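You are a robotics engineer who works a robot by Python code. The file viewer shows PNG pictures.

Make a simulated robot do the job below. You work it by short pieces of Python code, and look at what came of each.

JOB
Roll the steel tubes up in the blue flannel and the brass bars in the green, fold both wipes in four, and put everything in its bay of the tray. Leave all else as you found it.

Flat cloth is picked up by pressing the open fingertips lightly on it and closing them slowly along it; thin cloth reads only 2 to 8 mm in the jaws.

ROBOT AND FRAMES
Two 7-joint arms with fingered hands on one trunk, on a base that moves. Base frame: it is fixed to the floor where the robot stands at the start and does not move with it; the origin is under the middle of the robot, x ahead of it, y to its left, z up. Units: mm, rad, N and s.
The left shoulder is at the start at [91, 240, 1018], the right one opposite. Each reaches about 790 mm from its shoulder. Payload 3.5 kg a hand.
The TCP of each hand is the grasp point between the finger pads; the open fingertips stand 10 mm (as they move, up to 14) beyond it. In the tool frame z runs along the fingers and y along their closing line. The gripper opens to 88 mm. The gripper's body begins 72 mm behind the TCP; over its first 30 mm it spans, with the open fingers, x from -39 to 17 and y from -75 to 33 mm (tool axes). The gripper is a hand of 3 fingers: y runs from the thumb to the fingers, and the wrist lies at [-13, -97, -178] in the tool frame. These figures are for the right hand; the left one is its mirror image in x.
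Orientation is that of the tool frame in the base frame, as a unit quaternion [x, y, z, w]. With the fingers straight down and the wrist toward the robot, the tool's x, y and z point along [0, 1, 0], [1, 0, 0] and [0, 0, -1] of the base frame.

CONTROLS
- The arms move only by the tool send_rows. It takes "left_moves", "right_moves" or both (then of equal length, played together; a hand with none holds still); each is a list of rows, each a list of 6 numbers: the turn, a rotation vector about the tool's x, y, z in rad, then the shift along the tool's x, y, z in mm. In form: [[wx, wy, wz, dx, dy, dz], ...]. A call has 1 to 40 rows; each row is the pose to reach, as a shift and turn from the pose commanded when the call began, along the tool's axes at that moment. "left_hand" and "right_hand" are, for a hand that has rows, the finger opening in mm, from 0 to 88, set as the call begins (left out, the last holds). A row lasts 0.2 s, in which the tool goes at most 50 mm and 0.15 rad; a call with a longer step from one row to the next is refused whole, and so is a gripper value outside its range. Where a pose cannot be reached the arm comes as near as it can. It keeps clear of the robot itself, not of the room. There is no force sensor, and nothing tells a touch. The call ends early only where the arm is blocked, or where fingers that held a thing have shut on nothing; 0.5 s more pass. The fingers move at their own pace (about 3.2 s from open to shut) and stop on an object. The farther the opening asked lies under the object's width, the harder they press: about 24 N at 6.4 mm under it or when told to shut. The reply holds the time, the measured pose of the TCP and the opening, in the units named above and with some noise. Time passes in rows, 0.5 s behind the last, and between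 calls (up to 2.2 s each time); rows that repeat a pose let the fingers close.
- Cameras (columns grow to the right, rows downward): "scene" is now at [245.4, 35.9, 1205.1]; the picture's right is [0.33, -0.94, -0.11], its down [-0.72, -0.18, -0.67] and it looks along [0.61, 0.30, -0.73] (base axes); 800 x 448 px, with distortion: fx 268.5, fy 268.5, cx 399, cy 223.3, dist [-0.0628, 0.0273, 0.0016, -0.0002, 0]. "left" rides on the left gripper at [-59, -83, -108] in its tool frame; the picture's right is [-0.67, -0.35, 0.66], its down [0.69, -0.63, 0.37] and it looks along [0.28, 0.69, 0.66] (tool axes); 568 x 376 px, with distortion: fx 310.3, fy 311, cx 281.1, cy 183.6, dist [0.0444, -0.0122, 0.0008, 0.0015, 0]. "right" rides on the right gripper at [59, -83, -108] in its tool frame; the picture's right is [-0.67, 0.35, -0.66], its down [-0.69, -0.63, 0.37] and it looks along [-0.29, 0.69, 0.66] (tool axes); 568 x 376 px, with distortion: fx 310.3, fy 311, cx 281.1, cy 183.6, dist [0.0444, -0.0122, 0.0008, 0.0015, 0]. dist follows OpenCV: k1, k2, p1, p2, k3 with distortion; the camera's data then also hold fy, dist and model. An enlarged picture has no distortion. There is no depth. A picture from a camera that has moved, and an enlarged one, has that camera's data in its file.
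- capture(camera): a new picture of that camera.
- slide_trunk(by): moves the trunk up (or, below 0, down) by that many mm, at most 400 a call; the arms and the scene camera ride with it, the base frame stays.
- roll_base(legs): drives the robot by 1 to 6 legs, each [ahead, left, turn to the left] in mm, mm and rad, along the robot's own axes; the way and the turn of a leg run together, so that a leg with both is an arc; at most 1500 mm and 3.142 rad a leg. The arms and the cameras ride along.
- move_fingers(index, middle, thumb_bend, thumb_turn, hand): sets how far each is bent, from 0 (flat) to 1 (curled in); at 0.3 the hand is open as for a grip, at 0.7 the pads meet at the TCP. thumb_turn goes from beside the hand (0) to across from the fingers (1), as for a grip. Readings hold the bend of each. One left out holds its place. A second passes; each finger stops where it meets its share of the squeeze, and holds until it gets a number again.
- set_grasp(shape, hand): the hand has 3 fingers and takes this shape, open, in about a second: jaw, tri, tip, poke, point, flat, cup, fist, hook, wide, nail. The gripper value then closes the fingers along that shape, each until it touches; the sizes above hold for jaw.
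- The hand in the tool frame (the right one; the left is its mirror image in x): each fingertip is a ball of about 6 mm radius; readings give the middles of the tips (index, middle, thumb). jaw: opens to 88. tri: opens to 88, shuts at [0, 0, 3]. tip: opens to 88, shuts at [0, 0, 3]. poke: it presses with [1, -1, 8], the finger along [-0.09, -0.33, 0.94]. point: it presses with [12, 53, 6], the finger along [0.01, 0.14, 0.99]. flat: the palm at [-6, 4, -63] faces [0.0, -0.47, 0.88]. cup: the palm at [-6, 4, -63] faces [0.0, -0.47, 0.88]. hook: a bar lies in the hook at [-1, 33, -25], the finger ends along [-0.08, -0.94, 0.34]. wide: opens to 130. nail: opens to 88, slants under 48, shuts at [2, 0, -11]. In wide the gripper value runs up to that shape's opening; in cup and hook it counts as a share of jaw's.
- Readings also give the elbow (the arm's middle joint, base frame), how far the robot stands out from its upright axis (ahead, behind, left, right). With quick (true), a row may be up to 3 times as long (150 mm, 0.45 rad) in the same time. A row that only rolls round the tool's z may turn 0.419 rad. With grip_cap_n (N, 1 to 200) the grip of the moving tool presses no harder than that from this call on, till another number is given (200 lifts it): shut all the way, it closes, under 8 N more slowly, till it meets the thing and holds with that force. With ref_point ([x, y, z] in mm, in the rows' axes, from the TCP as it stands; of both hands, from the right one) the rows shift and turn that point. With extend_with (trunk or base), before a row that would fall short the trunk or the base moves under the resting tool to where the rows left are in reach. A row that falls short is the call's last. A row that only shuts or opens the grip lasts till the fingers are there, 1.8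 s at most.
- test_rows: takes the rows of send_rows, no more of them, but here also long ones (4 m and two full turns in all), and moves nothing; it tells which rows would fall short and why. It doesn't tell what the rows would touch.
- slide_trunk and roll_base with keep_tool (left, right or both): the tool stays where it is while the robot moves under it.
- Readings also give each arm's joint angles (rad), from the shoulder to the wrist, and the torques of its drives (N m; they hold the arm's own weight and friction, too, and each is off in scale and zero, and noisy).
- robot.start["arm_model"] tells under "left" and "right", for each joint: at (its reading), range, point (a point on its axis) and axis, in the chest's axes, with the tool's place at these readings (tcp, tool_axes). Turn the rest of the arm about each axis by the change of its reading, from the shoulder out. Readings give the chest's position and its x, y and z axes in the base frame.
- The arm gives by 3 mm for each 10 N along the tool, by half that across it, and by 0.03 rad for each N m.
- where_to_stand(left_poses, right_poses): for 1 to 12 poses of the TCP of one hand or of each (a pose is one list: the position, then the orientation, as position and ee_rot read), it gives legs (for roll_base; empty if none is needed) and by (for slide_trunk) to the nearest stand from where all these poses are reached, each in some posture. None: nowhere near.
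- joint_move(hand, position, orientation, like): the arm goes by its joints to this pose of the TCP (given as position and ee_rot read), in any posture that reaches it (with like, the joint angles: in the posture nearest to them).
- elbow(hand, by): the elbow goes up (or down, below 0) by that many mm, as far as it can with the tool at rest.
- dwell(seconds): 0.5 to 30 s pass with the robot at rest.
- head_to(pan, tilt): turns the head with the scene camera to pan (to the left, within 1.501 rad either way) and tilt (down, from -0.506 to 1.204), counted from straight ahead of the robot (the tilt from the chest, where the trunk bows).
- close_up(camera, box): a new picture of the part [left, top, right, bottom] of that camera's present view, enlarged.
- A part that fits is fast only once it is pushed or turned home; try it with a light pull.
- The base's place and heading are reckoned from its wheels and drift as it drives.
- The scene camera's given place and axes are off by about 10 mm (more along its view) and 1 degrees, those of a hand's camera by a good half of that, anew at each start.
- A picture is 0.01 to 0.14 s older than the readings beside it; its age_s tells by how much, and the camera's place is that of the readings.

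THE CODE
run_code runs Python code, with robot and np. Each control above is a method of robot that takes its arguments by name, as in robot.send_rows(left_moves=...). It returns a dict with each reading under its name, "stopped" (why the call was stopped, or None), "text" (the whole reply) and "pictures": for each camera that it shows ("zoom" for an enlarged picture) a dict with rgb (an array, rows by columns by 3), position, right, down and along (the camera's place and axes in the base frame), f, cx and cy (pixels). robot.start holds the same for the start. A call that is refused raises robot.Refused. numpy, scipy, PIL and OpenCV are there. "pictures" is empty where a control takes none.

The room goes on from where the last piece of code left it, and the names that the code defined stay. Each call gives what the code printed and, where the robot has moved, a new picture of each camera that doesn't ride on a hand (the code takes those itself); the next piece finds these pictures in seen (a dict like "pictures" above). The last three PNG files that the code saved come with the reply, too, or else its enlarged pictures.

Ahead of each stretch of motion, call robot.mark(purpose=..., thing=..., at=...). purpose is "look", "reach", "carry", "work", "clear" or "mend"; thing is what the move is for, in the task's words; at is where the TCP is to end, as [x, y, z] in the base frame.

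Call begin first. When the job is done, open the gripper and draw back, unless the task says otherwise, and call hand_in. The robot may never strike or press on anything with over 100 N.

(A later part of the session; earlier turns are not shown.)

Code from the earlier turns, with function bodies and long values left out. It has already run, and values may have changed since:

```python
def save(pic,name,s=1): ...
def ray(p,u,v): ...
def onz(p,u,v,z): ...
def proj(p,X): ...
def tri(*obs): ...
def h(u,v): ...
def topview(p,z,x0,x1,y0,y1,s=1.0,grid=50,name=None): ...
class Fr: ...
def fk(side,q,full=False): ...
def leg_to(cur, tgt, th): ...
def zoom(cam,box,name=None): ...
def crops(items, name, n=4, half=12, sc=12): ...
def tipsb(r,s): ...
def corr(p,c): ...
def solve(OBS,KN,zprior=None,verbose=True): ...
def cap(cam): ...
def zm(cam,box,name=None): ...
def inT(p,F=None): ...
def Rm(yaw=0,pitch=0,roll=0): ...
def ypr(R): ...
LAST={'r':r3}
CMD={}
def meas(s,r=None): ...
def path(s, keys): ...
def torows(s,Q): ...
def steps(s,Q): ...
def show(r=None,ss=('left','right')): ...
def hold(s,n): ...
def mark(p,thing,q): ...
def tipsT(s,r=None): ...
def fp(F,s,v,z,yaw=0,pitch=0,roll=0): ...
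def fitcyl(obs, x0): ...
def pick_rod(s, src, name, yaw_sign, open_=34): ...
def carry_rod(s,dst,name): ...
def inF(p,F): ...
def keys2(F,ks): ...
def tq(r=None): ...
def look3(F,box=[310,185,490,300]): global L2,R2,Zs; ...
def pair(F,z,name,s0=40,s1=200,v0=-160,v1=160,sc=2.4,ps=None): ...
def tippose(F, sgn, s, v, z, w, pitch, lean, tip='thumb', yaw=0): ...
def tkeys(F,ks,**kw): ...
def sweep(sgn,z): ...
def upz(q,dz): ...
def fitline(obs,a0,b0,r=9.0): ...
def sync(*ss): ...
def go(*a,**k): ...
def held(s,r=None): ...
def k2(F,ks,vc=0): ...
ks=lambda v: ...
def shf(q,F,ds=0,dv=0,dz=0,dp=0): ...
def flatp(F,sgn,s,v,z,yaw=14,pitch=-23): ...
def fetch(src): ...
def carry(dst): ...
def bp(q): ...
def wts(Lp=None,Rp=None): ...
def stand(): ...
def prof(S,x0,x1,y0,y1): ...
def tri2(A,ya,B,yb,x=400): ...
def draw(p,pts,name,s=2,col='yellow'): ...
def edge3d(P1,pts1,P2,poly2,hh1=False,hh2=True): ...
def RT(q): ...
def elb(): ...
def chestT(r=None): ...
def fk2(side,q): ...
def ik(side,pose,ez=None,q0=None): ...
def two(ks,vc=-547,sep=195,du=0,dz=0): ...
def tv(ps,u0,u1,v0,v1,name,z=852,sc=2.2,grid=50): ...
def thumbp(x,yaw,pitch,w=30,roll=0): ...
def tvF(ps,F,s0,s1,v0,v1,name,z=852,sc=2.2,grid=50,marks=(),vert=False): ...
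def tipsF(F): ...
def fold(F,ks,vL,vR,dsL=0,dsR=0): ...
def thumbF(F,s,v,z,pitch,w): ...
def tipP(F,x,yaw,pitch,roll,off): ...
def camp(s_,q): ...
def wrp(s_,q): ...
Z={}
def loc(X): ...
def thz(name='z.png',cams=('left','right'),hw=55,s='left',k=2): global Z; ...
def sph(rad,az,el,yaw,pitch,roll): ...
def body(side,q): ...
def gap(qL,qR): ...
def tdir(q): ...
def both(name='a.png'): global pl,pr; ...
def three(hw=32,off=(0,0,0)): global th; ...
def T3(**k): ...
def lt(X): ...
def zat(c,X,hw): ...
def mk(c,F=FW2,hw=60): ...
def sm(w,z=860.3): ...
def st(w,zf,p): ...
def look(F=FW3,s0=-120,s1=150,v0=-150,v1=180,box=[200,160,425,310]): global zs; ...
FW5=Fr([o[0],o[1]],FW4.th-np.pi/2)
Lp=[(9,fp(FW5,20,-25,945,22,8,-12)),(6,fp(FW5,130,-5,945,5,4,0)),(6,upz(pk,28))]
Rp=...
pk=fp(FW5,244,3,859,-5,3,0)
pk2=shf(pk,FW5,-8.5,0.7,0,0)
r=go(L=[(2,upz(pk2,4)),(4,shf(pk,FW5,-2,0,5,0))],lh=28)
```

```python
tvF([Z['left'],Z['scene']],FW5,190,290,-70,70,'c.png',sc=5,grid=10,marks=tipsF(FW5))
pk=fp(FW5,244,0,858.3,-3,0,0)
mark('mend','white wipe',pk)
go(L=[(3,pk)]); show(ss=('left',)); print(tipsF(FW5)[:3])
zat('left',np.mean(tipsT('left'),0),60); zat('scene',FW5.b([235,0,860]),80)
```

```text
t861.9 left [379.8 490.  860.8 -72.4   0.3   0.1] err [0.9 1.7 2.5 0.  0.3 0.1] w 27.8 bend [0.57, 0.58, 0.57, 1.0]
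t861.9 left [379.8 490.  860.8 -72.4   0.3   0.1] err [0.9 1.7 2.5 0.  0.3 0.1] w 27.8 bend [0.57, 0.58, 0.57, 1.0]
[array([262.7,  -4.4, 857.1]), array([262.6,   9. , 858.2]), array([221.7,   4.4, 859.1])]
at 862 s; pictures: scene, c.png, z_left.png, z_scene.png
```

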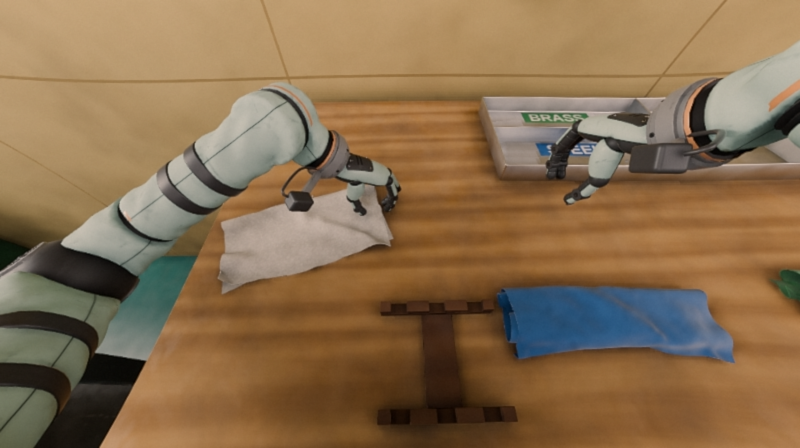

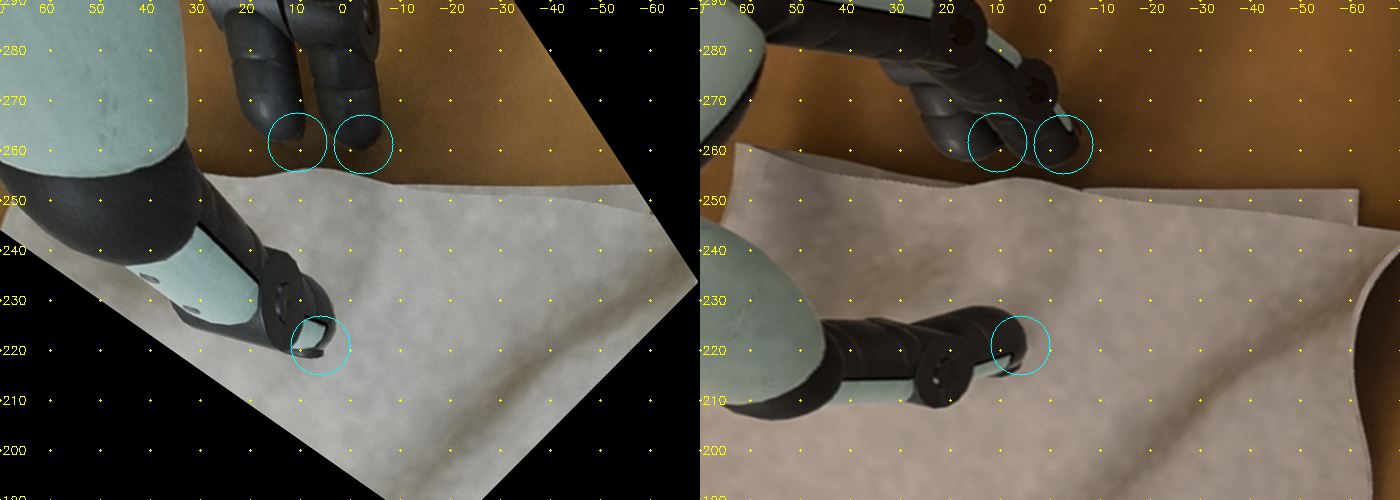

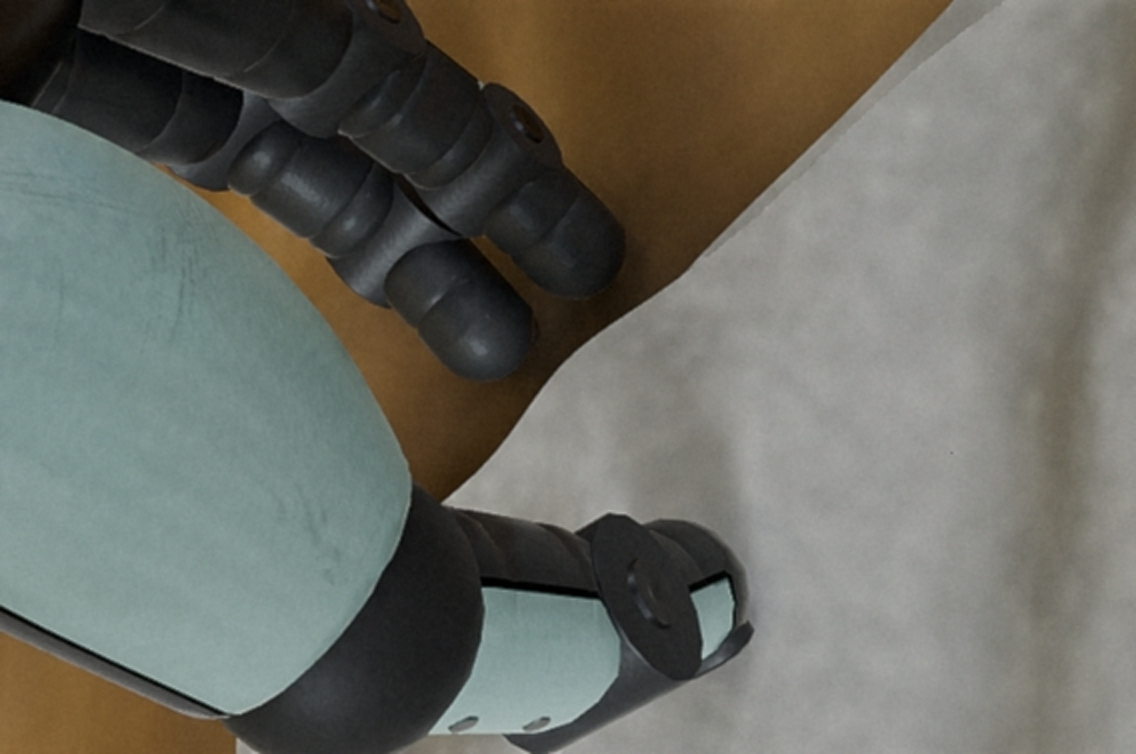

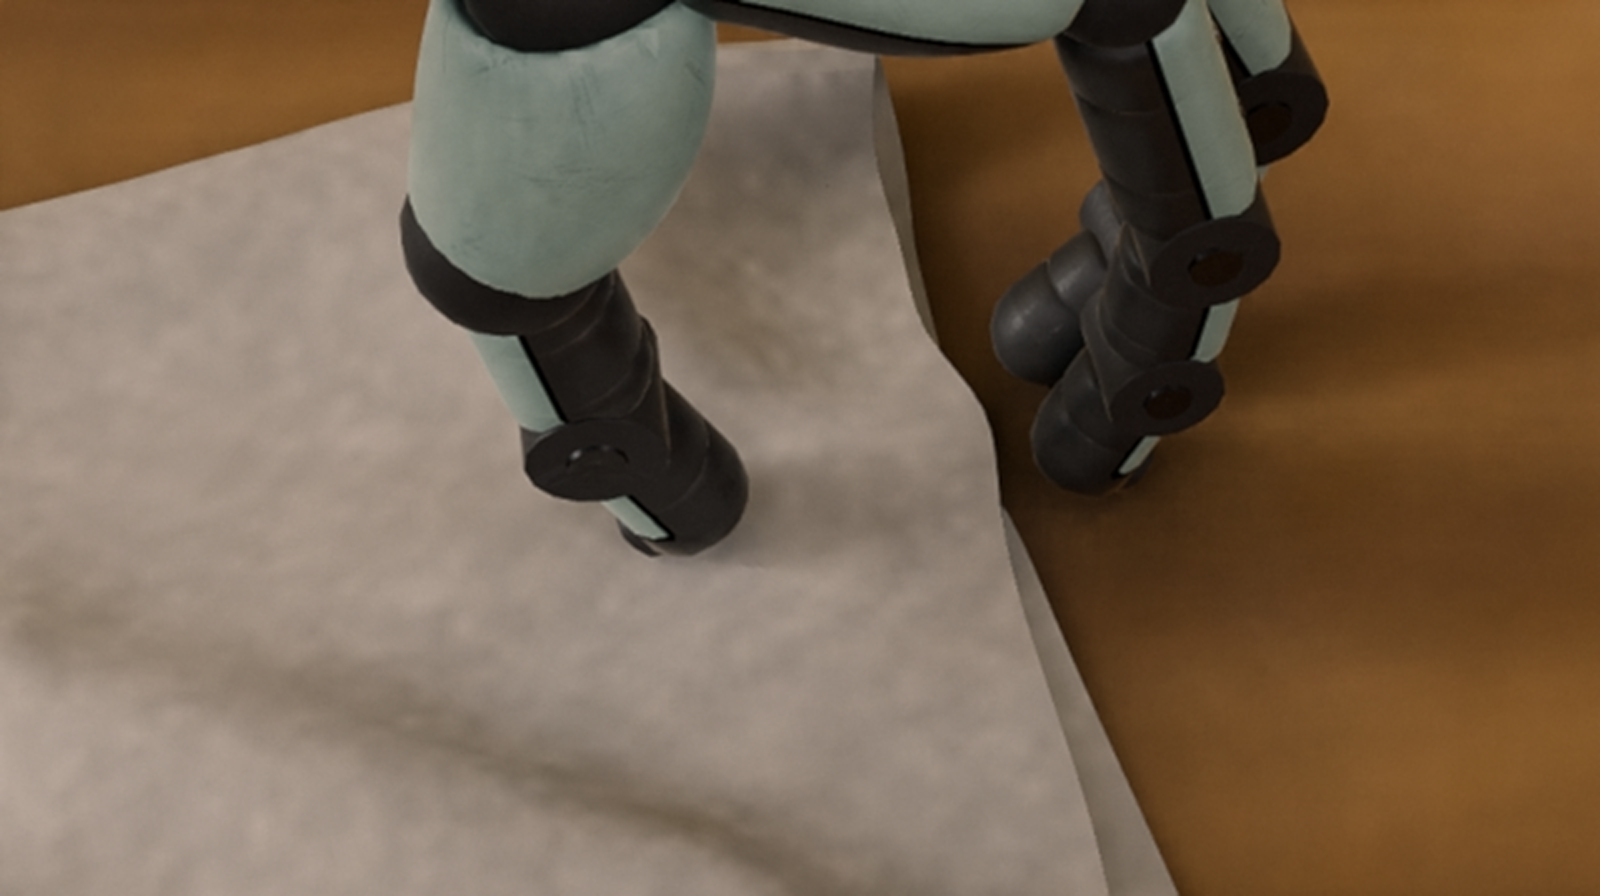

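```python
pk2=shf(pk,FW5,-8.5,0.4,0.2,0)
r=go(L=[(5,pk2),(2,pk2)],lh=0,grip_cap_n=12); show(r,ss=('left',)); print(held('left'),r['left_fingertips'])
zat('left',np.mean(tipsT('left'),0),70); zat('scene',FW5.b([220,0,860]),100)
```

```text
t865.3 left [377.1 496.7 861.  -72.4   0.3   0.1] err [0.8 0.2 2.5 0.  0.3 0.1] w 0.0 bend [0.71, 0.71, 0.65, 1.0]
t865.3 left [377.1 496.7 861.  -72.4   0.3   0.1] err [0.8 0.2 2.5 0.  0.3 0.1] w 0.0 bend [0.71, 0.71, 0.65, 1.0]
13.0 [[-4.8, 0.6, 2.9], [8.9, 1.0, 4.0], [1.1, -12.2, 2.9]]
at 866 s; pictures: scene, z_left.png, z_scene.png
```

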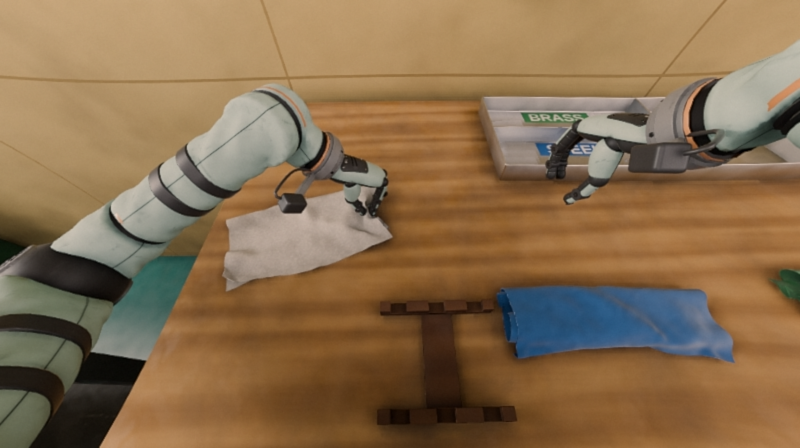

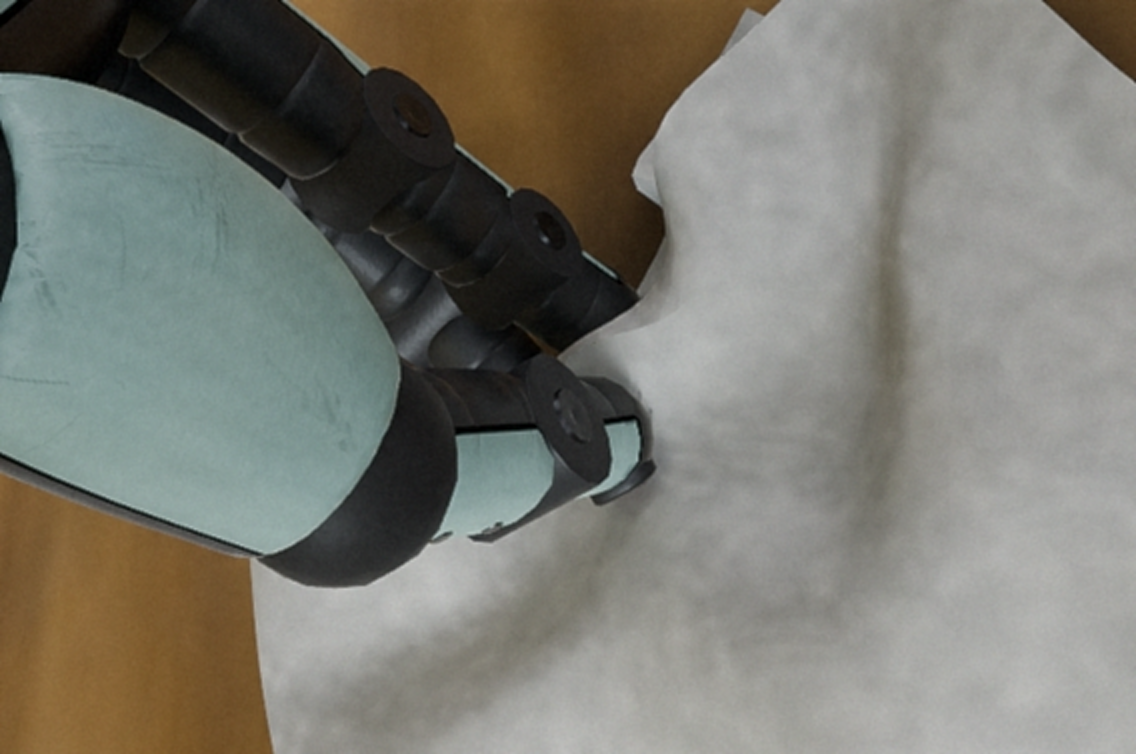

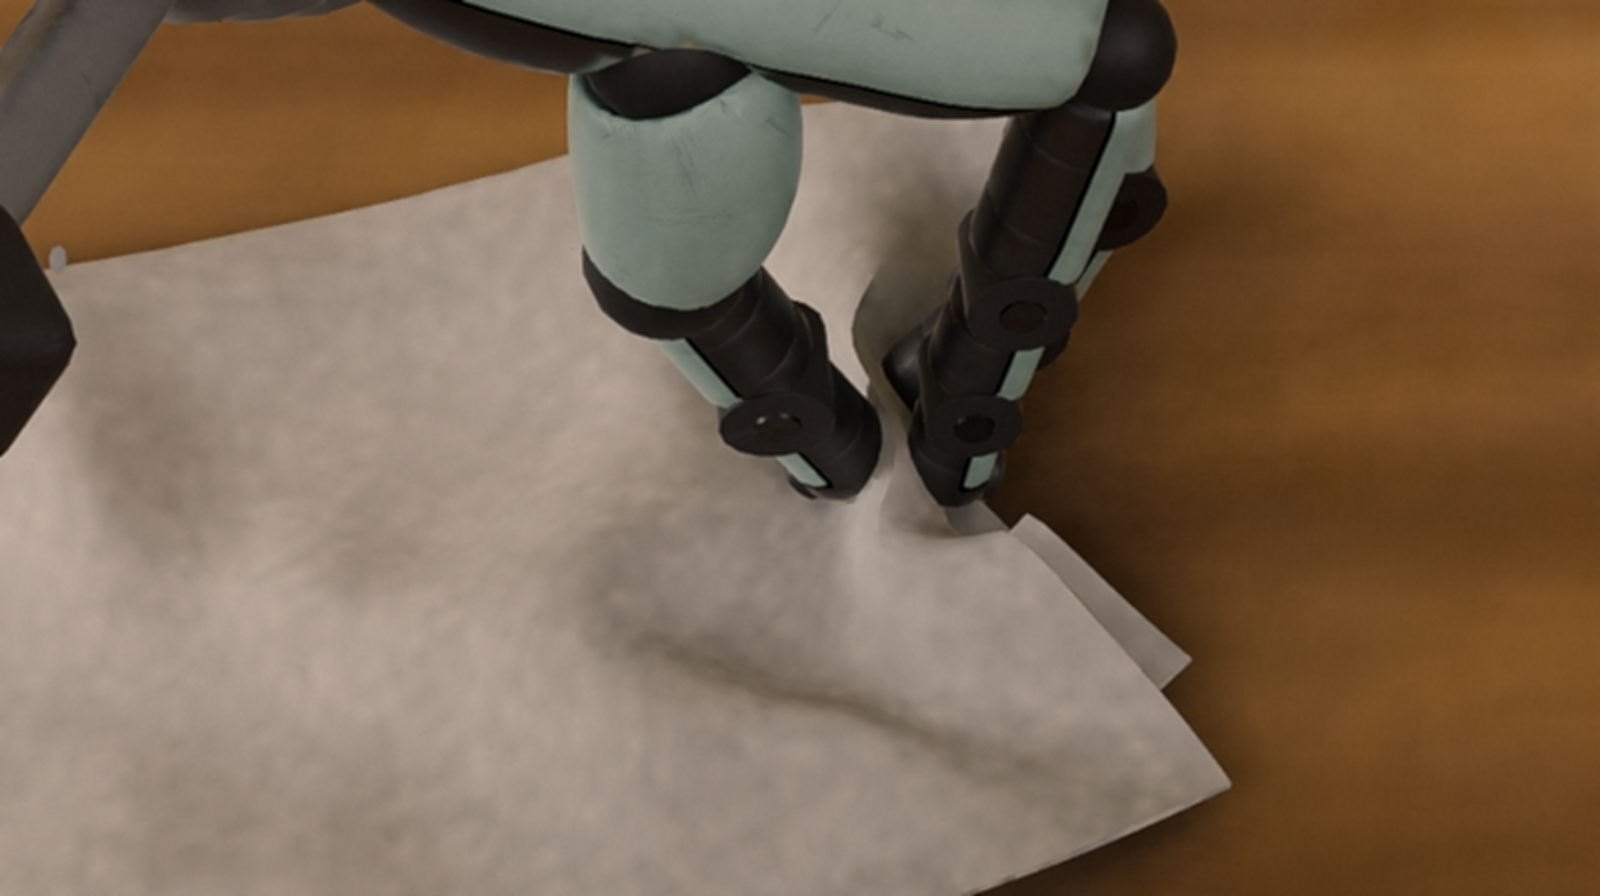

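```python
mark('work','white wipe',fp(FW5,28,12,868))
r=go(L=[(2,fp(FW5,233,1,872,-3,0,0)),(3,fp(FW5,218,3,905,-2,0,0))]); show(r,ss=('left',)); print(held('left'))
look(FW5,-20,290,-110,110,box=[200,150,450,310]); zat('right',np.mean(tipsT('left'),0)-[0,0,20],110)
```

```text
t866.9 left [373.  515.  905.2 -71.6  -0.    0.1] err [ 0.4  1.2  0.2 -0.1 -0.   0.1] w 0.0 bend [0.71, 0.71, 0.65, 1.0]
t866.9 left [373.  515.  905.2 -71.6  -0.    0.1] err [ 0.4  1.2  0.2 -0.1 -0.   0.1] w 0.0 bend [0.71, 0.71, 0.65, 1.0]
12.5
at 872 s; pictures: scene, b.png, c.png, z_right.png
```

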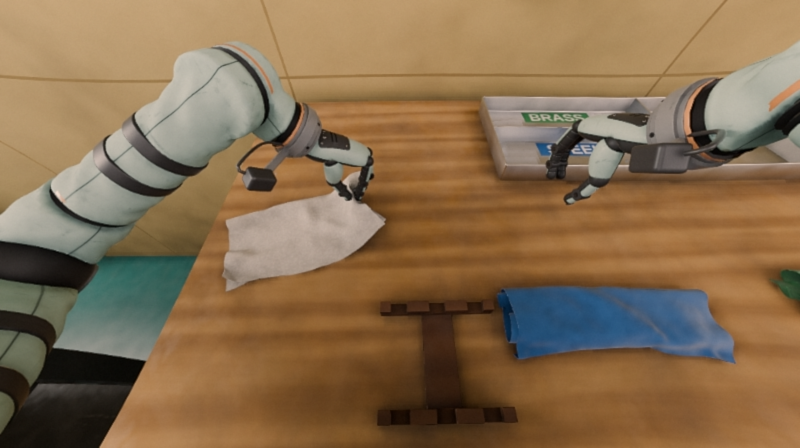

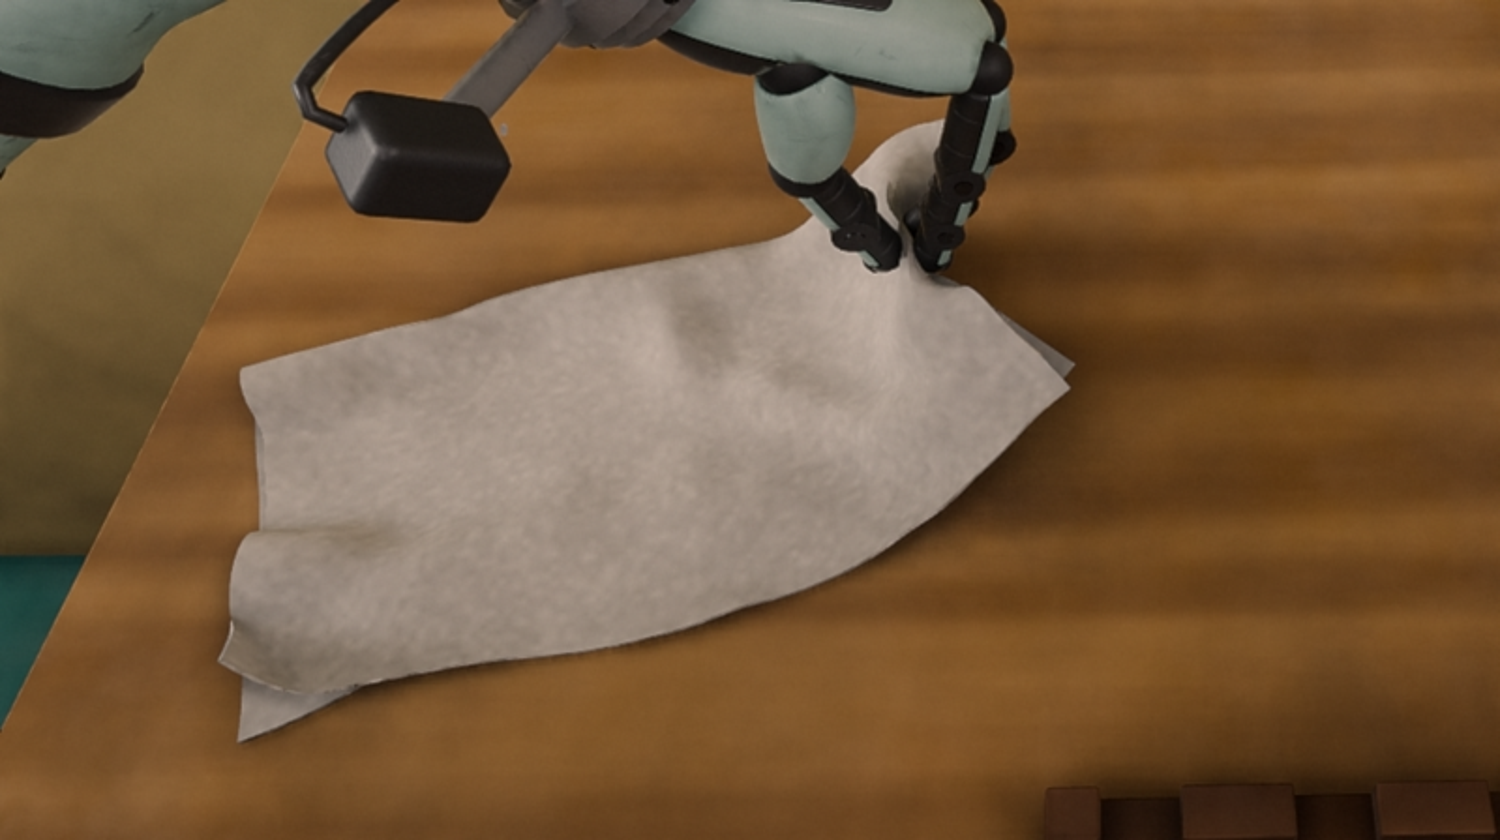

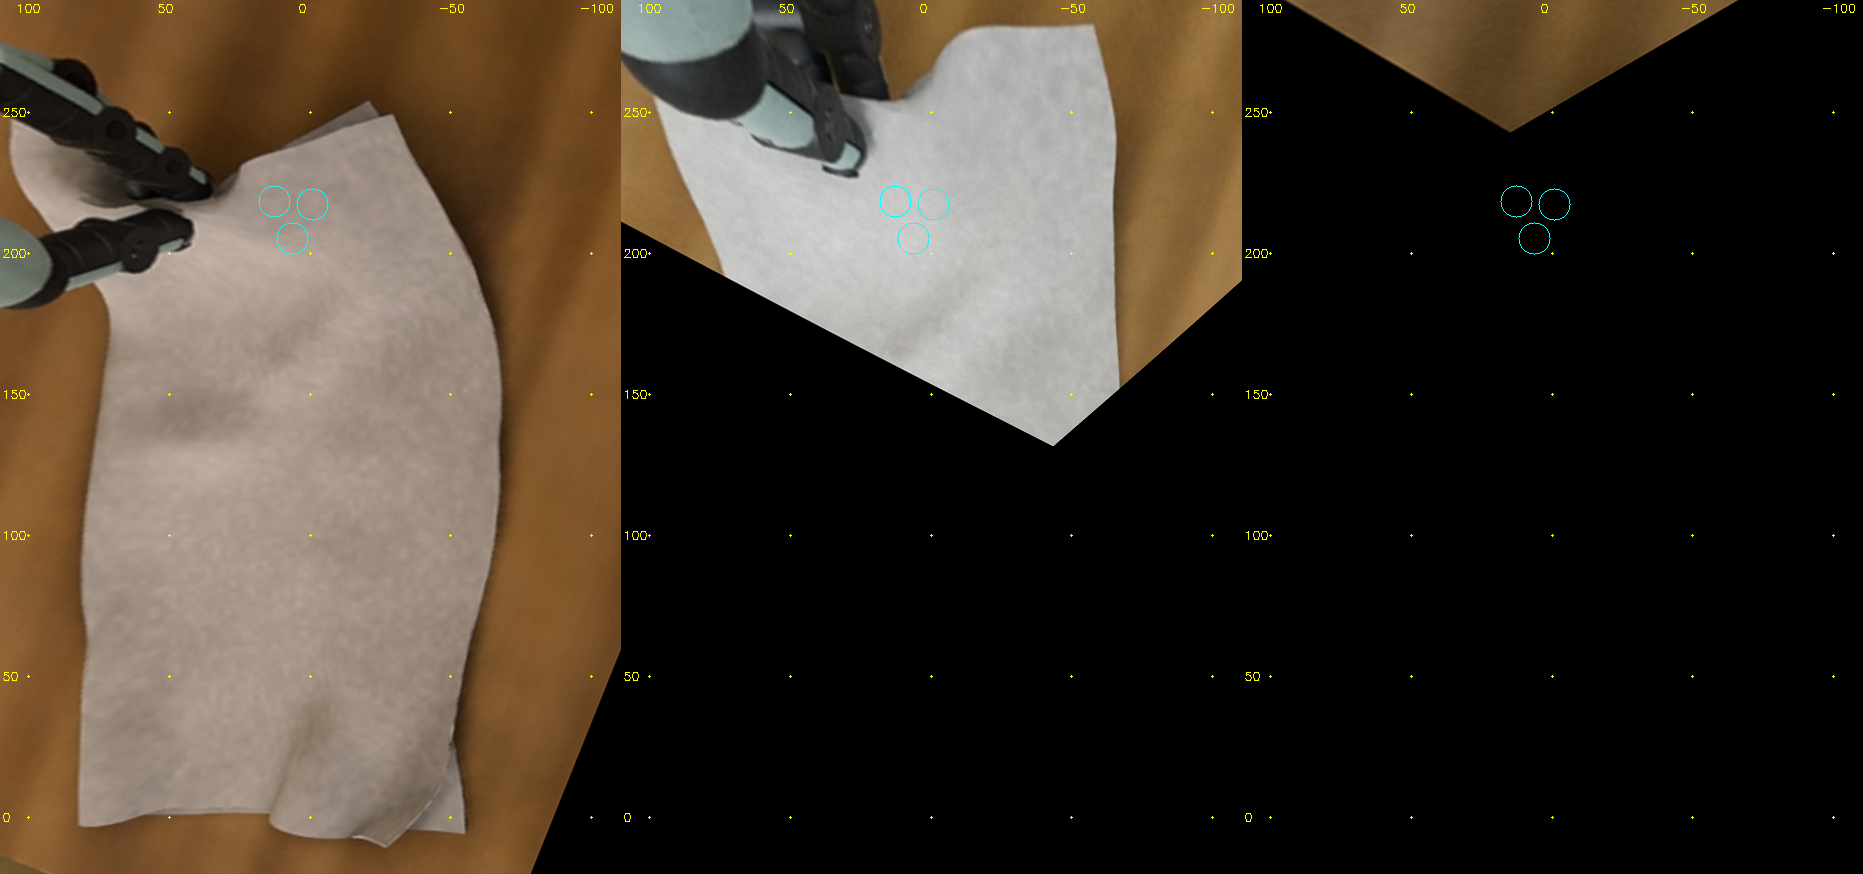

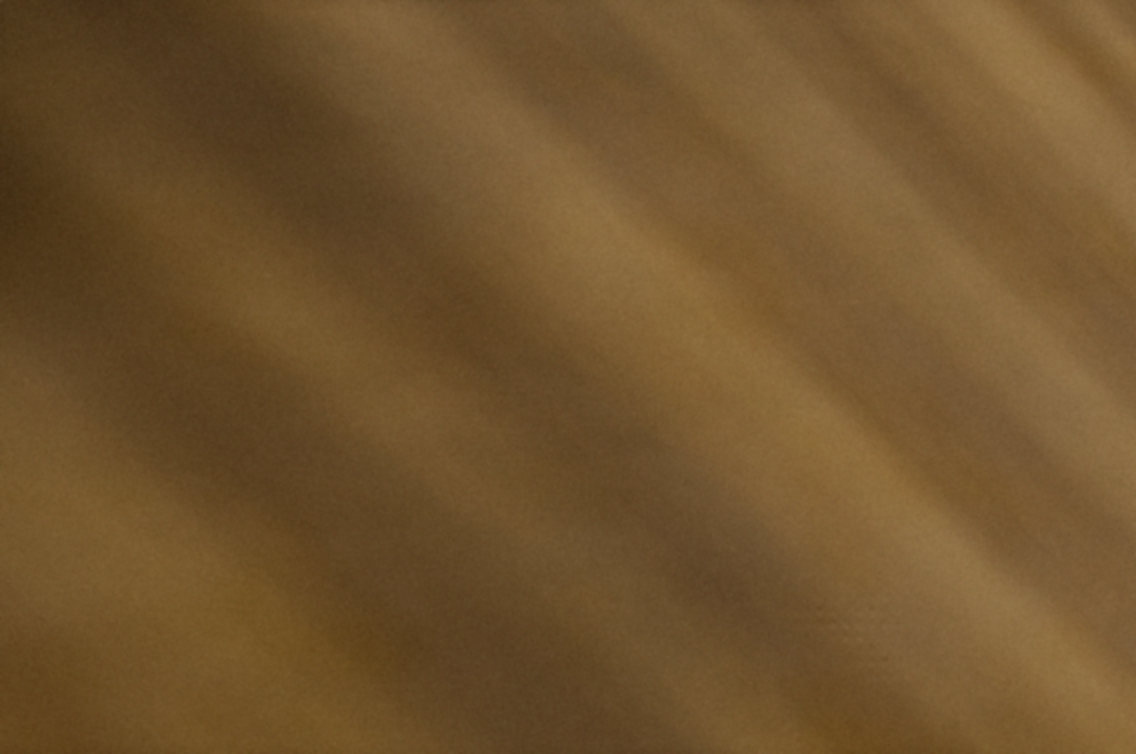

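```python
r=go(L=[(3,fp(FW5,185,5,942,0,-5,0)),(4,fp(FW5,138,8,962,0,-14,0)),(4,fp(FW5,100,10,940,0,-26,0)),(3,fp(FW5,72,11,912,0,-35,0))]); show(r,ss=('left',)); print(held('left')); elb()
look(FW5,-40,200,-110,130,box=[200,150,450,310])
```

```text
t878.7 left [329.7 653.2 911.7 -69.4 -34.8   0.1] err [ 0.9 -0.  -0.3  0.1  0.2  0.1] w 0.0 bend [0.71, 0.71, 0.66, 1.0]
t878.7 left [329.7 653.2 911.7 -69.4 -34.8   0.1] err [ 0.9 -0.  -0.3  0.1  0.2  0.1] w 0.0 bend [0.71, 0.71, 0.66, 1.0]
12.7
elbows [ 43.8 920.6 861. ] [ 100.7  -48.5 1117. ] 
 jl [0.429, 0.922, 0.194, 2.089, 2.227, -1.326, -0.288] 
 jr [1.597, 1.564, -0.892, 2.372, 1.85, -1.574, 1.677]
at 881 s; pictures: scene, a.png, b.png, c.png
```

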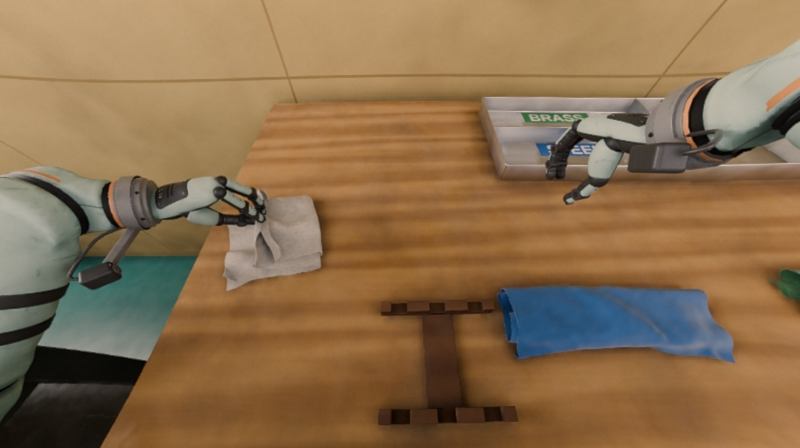

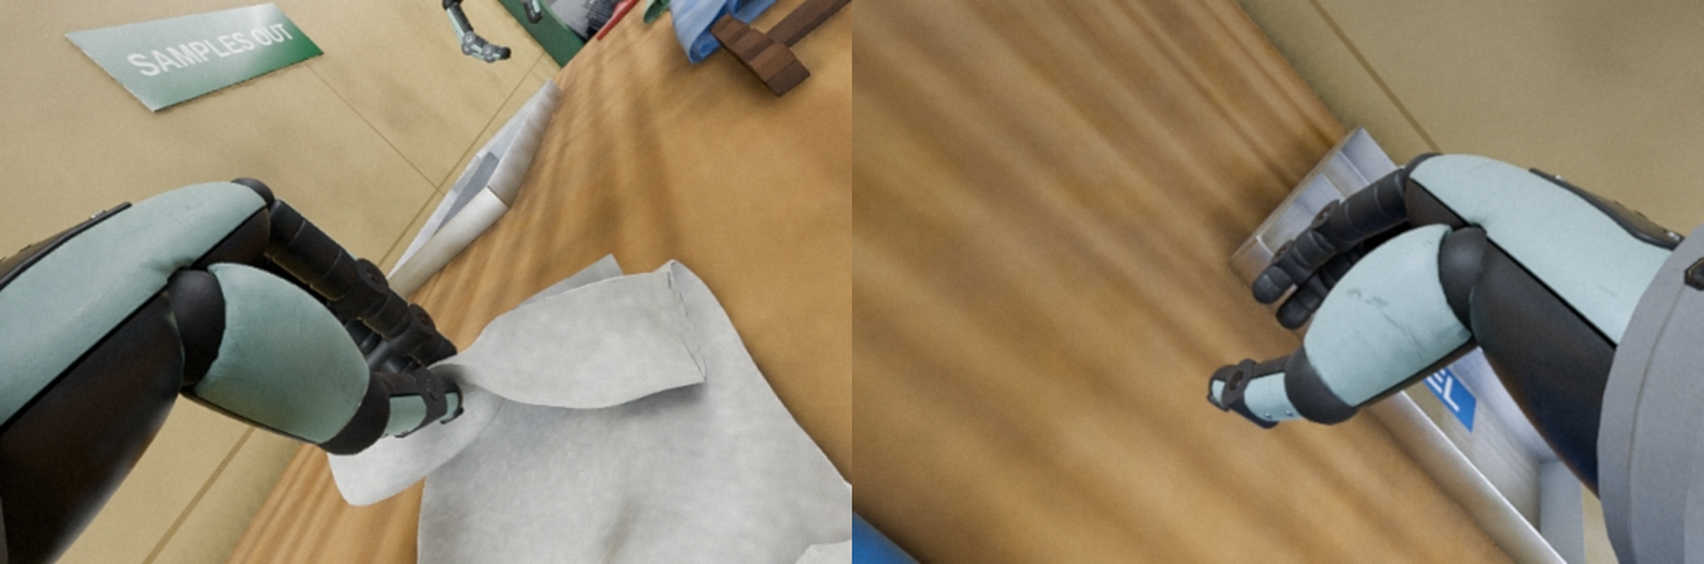

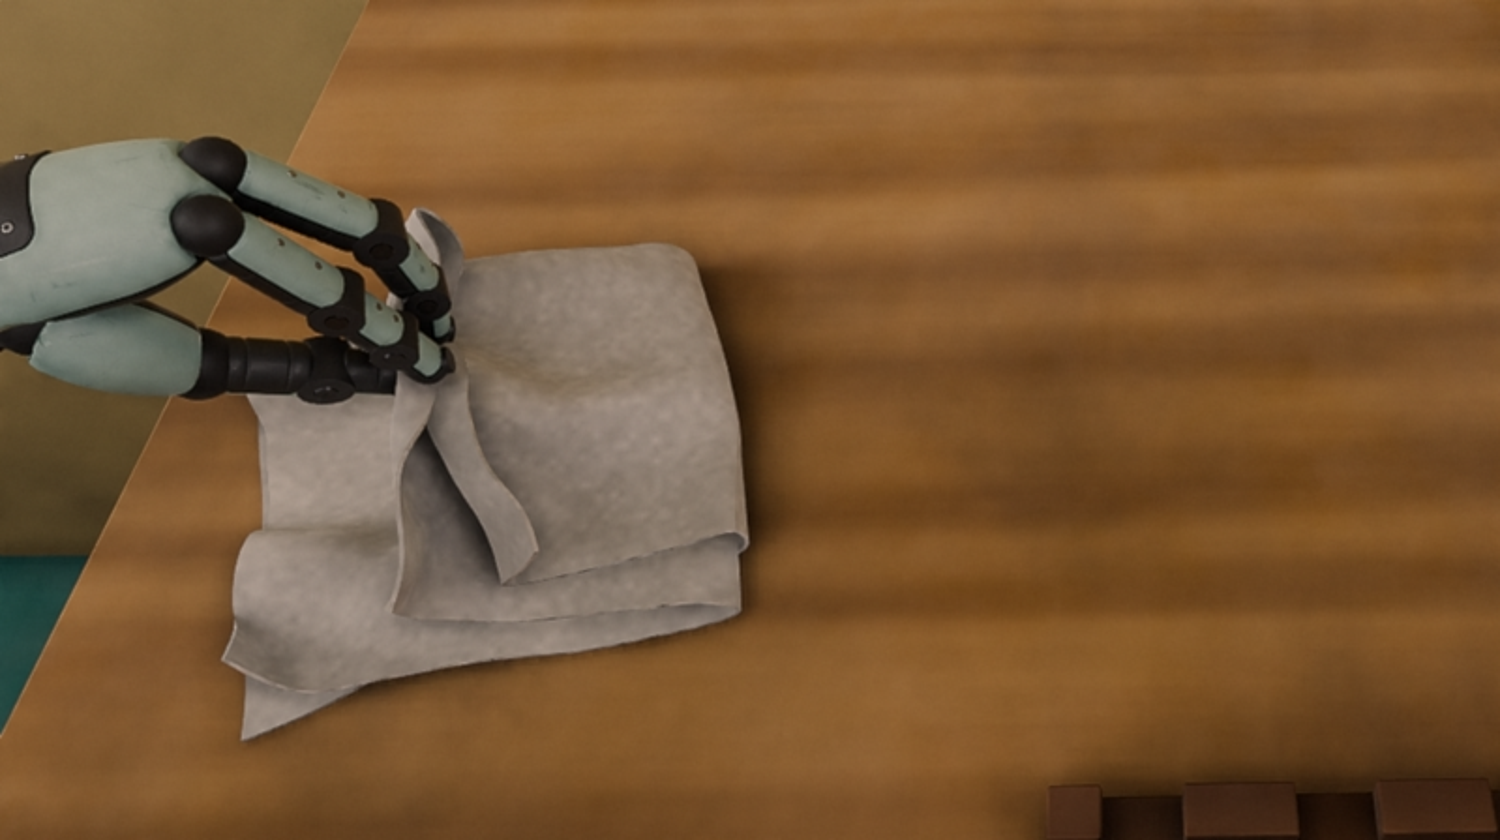

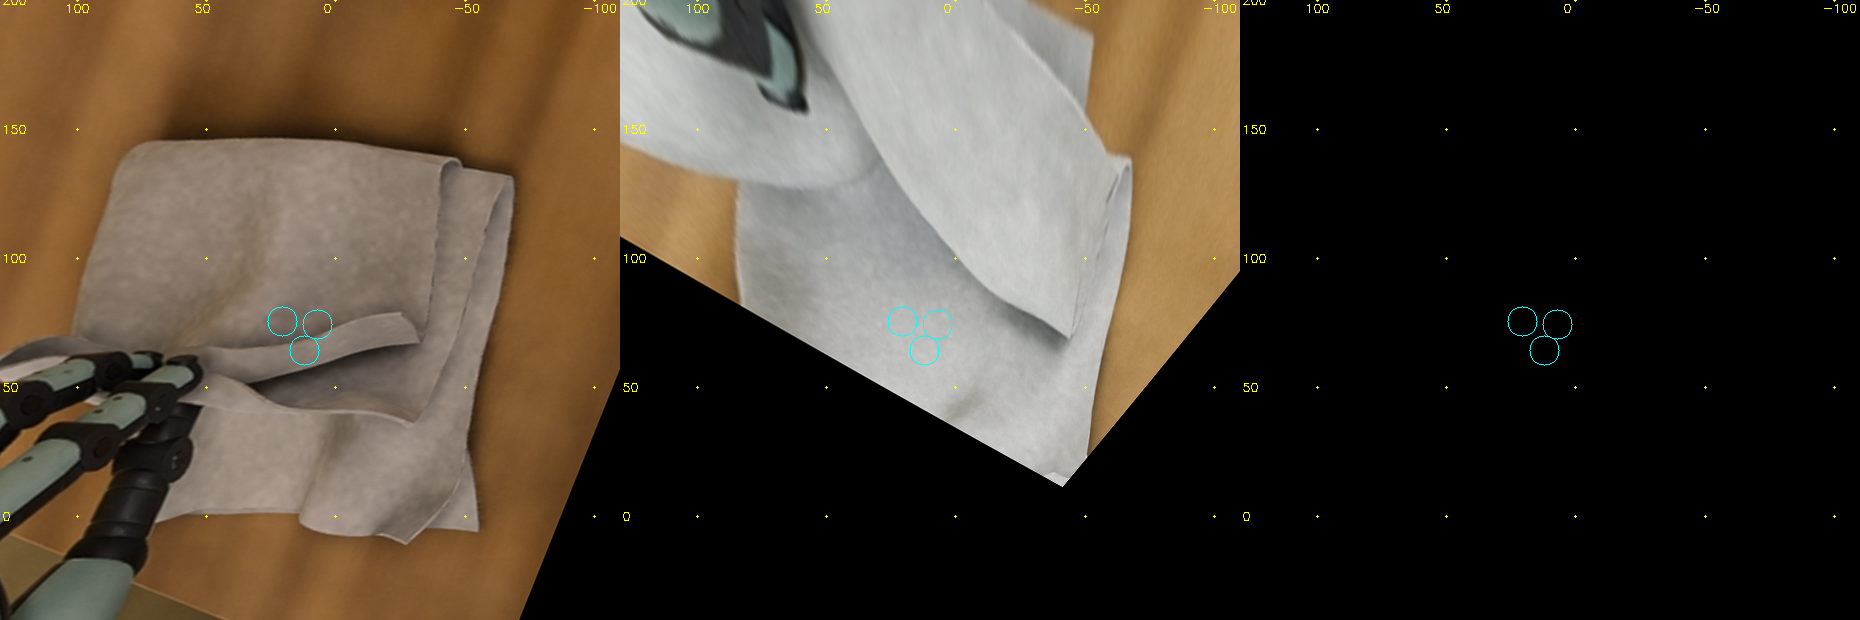

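```python
r=robot.elbow(hand='left',by=140); LAST['r']=r; elb(); show(r,ss=('left',))
r=go(L=[(3,fp(FW5,52,8,890,0,-41,0)),(3,fp(FW5,35,6,873,0,-45,0))]); show(r,ss=('left',)); print(held('left')); elb()
look(FW5,-40,200,-110,130,box=[205,175,365,300])
```

```text
elbows [  30.7  980.6 1001. ] [ 100.4  -49.5 1117. ] 
 jl [0.412, 1.471, -0.148, 2.091, 2.625, -0.737, -0.867] 
 jr [1.597, 1.564, -0.892, 2.372, 1.852, -1.574, 1.677]
t885.5 left [329.5 653.2 912.  -69.4 -34.8   0.1] err [ 0.7 -0.  -0.   0.1  0.2  0.1] w 0.0 bend [0.71, 0.71, 0.66, 1.0]
t887.1 left [311.7 686.4 872.4 -69.4 -45.1   0.3] err [ 0.6  0.3 -0.6 -0.  -0.1  0.3] w 0.0 bend [0.71, 0.71, 0.66, 1.0]
t887.1 left [311.7 686.4 872.4 -69.4 -45.1   0.3] err [ 0.6  0.3 -0.6 -0.  -0.1  0.3] w 0.0 bend [0.71, 0.71, 0.66, 1.0]
12.7
elbows [-20.7 958.4 899. ] [ 100.7  -48.5 1117. ] 
 jl [0.145, 1.108, 0.115, 2.007, 2.642, -1.004, -0.972] 
 jr [1.595, 1.564, -0.892, 2.372, 1.85, -1.574, 1.677]
at 887 s; pictures: scene, a.png, b.png, c.png
```

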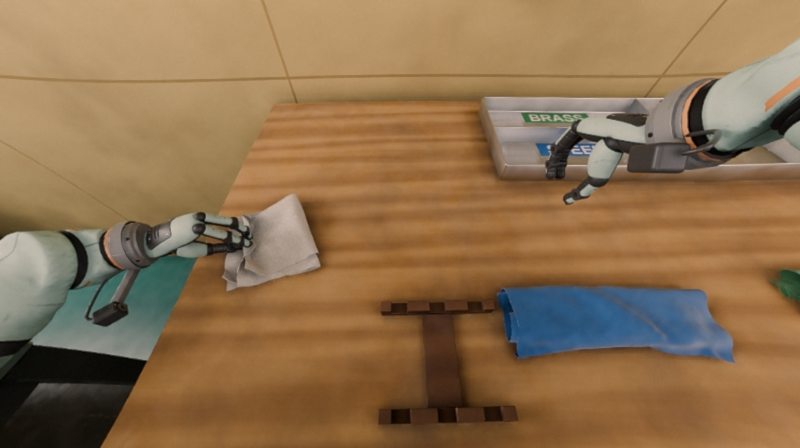

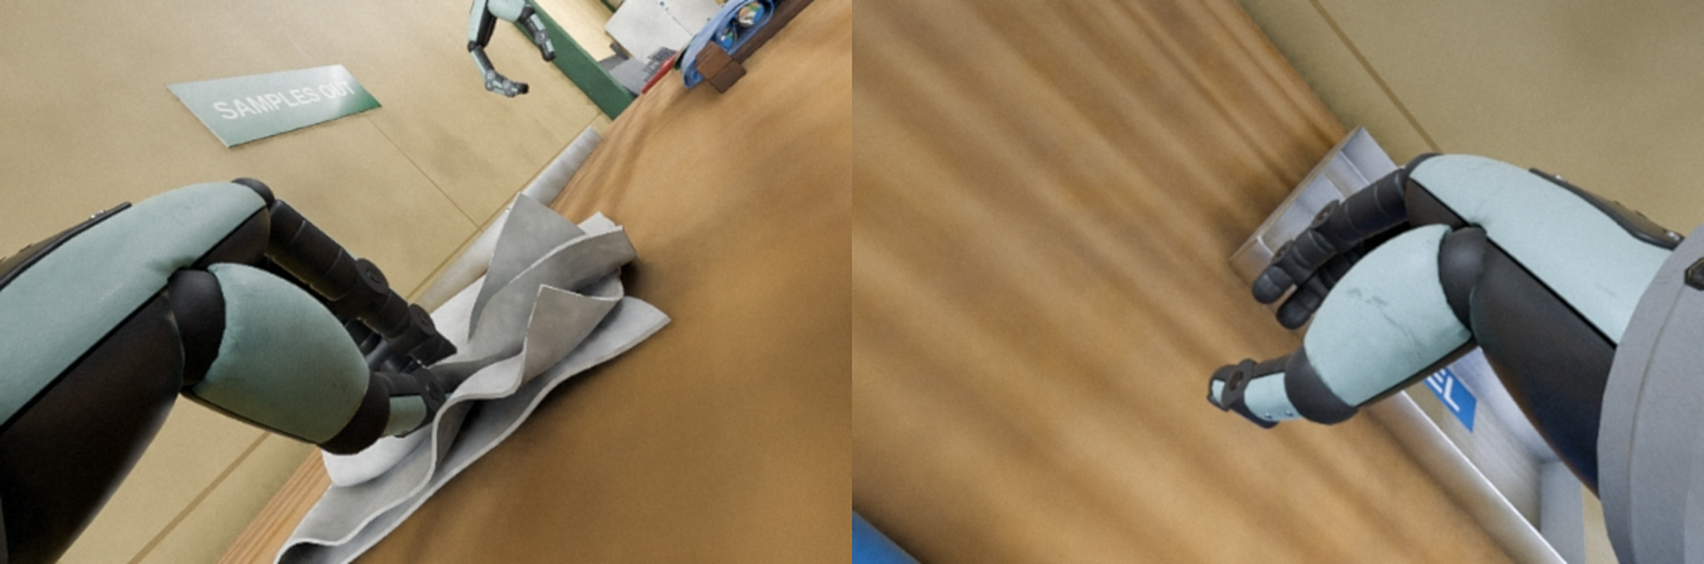

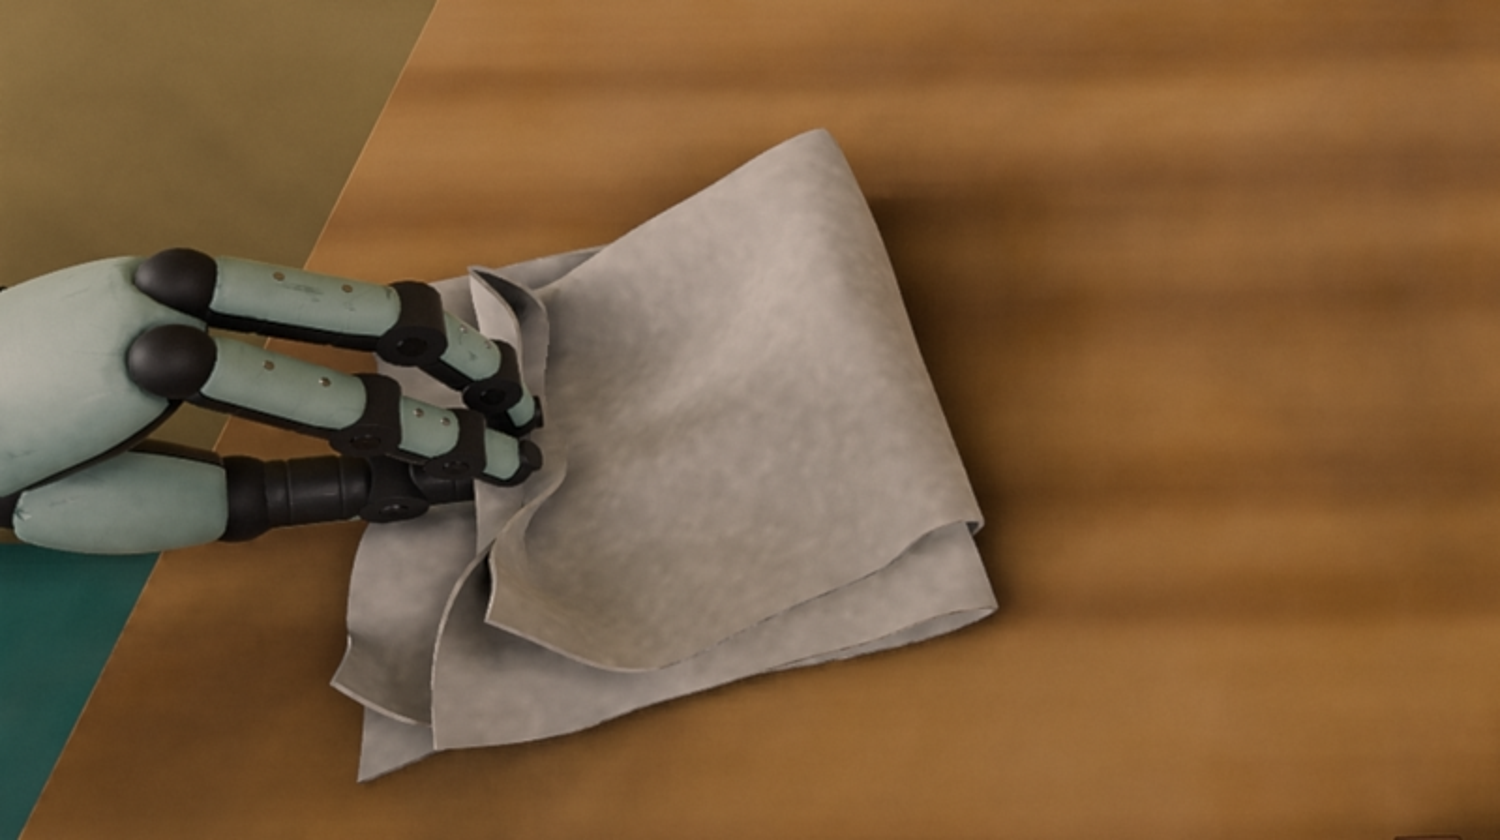

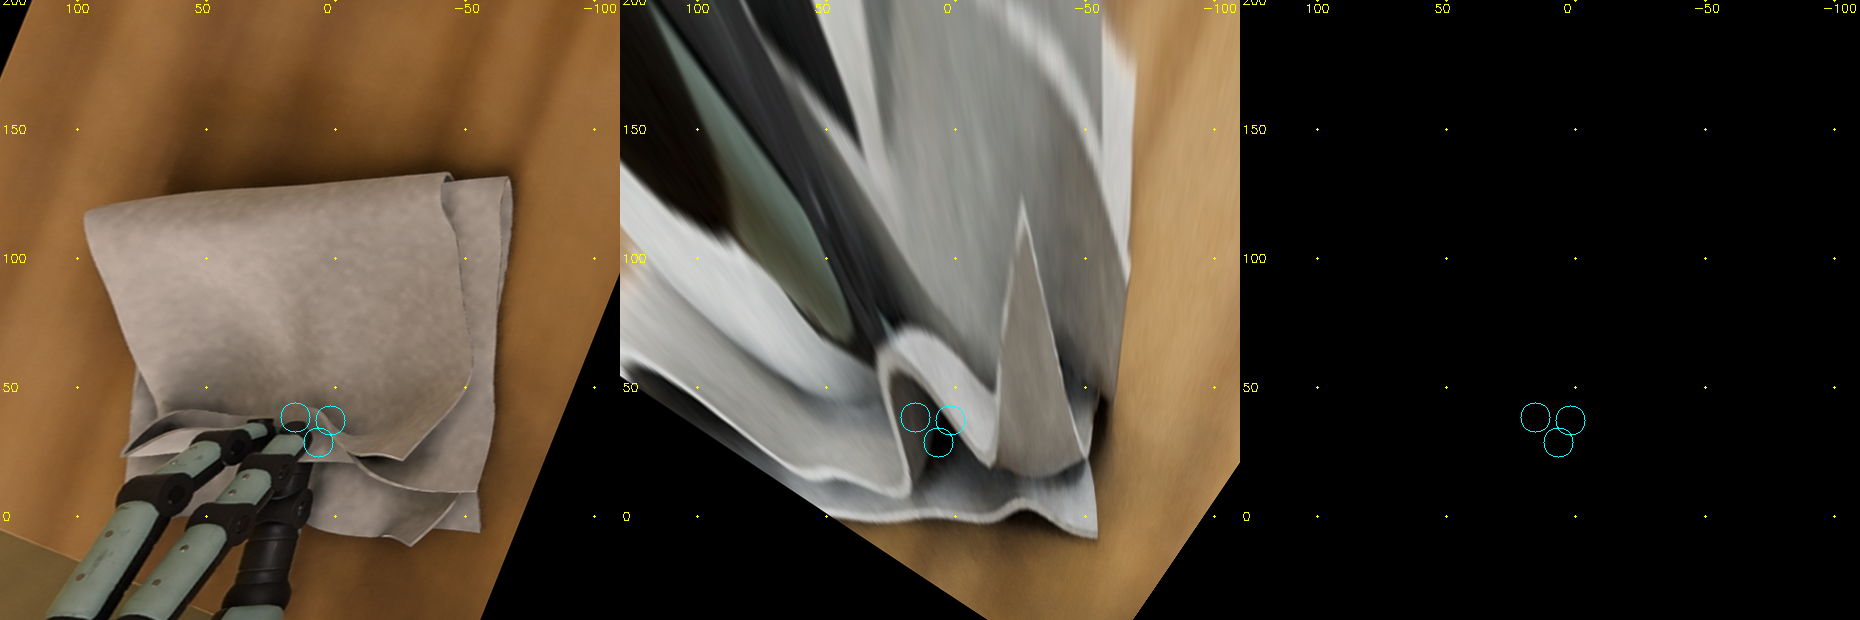

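```python
go(L=[(2,fp(FW5,30,7,873,0,-44,0))])
mark('clear','white wipe',fp(FW5,0,7,915))
go(L=[(3,fp(FW5,32,7,876,0,-42,0))],lh=18)
r=go(L=[(3,fp(FW5,14,7,877,0,-32,0)),(3,fp(FW5,-4,7,882,0,-22,0)),(3,fp(FW5,-6,7,908,0,-14,0))]); show(r,ss=('left',)); elb()
look(FW5,-40,200,-110,130,box=[205,175,365,300])
```

```text
t887.9 left [310.9 691.  873.4 -69.3 -44.2   0. ] err [ 0.6 -0.1  0.4  0.1 -0.2  0. ] w 0.0 bend [0.71, 0.71, 0.66, 1.0]
t889.0 left [311.6 689.6 875.9 -69.3 -42.2   0.2] err [ 0.6  0.3 -0.1  0.1 -0.2  0.2] w 18.9 bend [0.61, 0.61, 0.61, 1.0]
t891.3 left [298.8 724.6 907.7 -69.2 -14.4   0.3] err [ 1.2 -0.3 -0.3  0.2 -0.4  0.3] w 18.5 bend [0.62, 0.62, 0.61, 1.0]
t891.3 left [298.8 724.6 907.7 -69.2 -14.4   0.3] err [ 1.2 -0.3 -0.3  0.2 -0.4  0.3] w 18.5 bend [0.62, 0.62, 0.61, 1.0]
elbows [   1.6  988.  1041. ] [ 100.7  -48.5 1117. ] 
 jl [0.166, 1.593, 0.188, 2.079, 2.52, -1.091, -0.534] 
 jr [1.593, 1.562, -0.894, 2.372, 1.848, -1.573, 1.677]
at 891 s; pictures: scene, a.png, b.png, c.png
```

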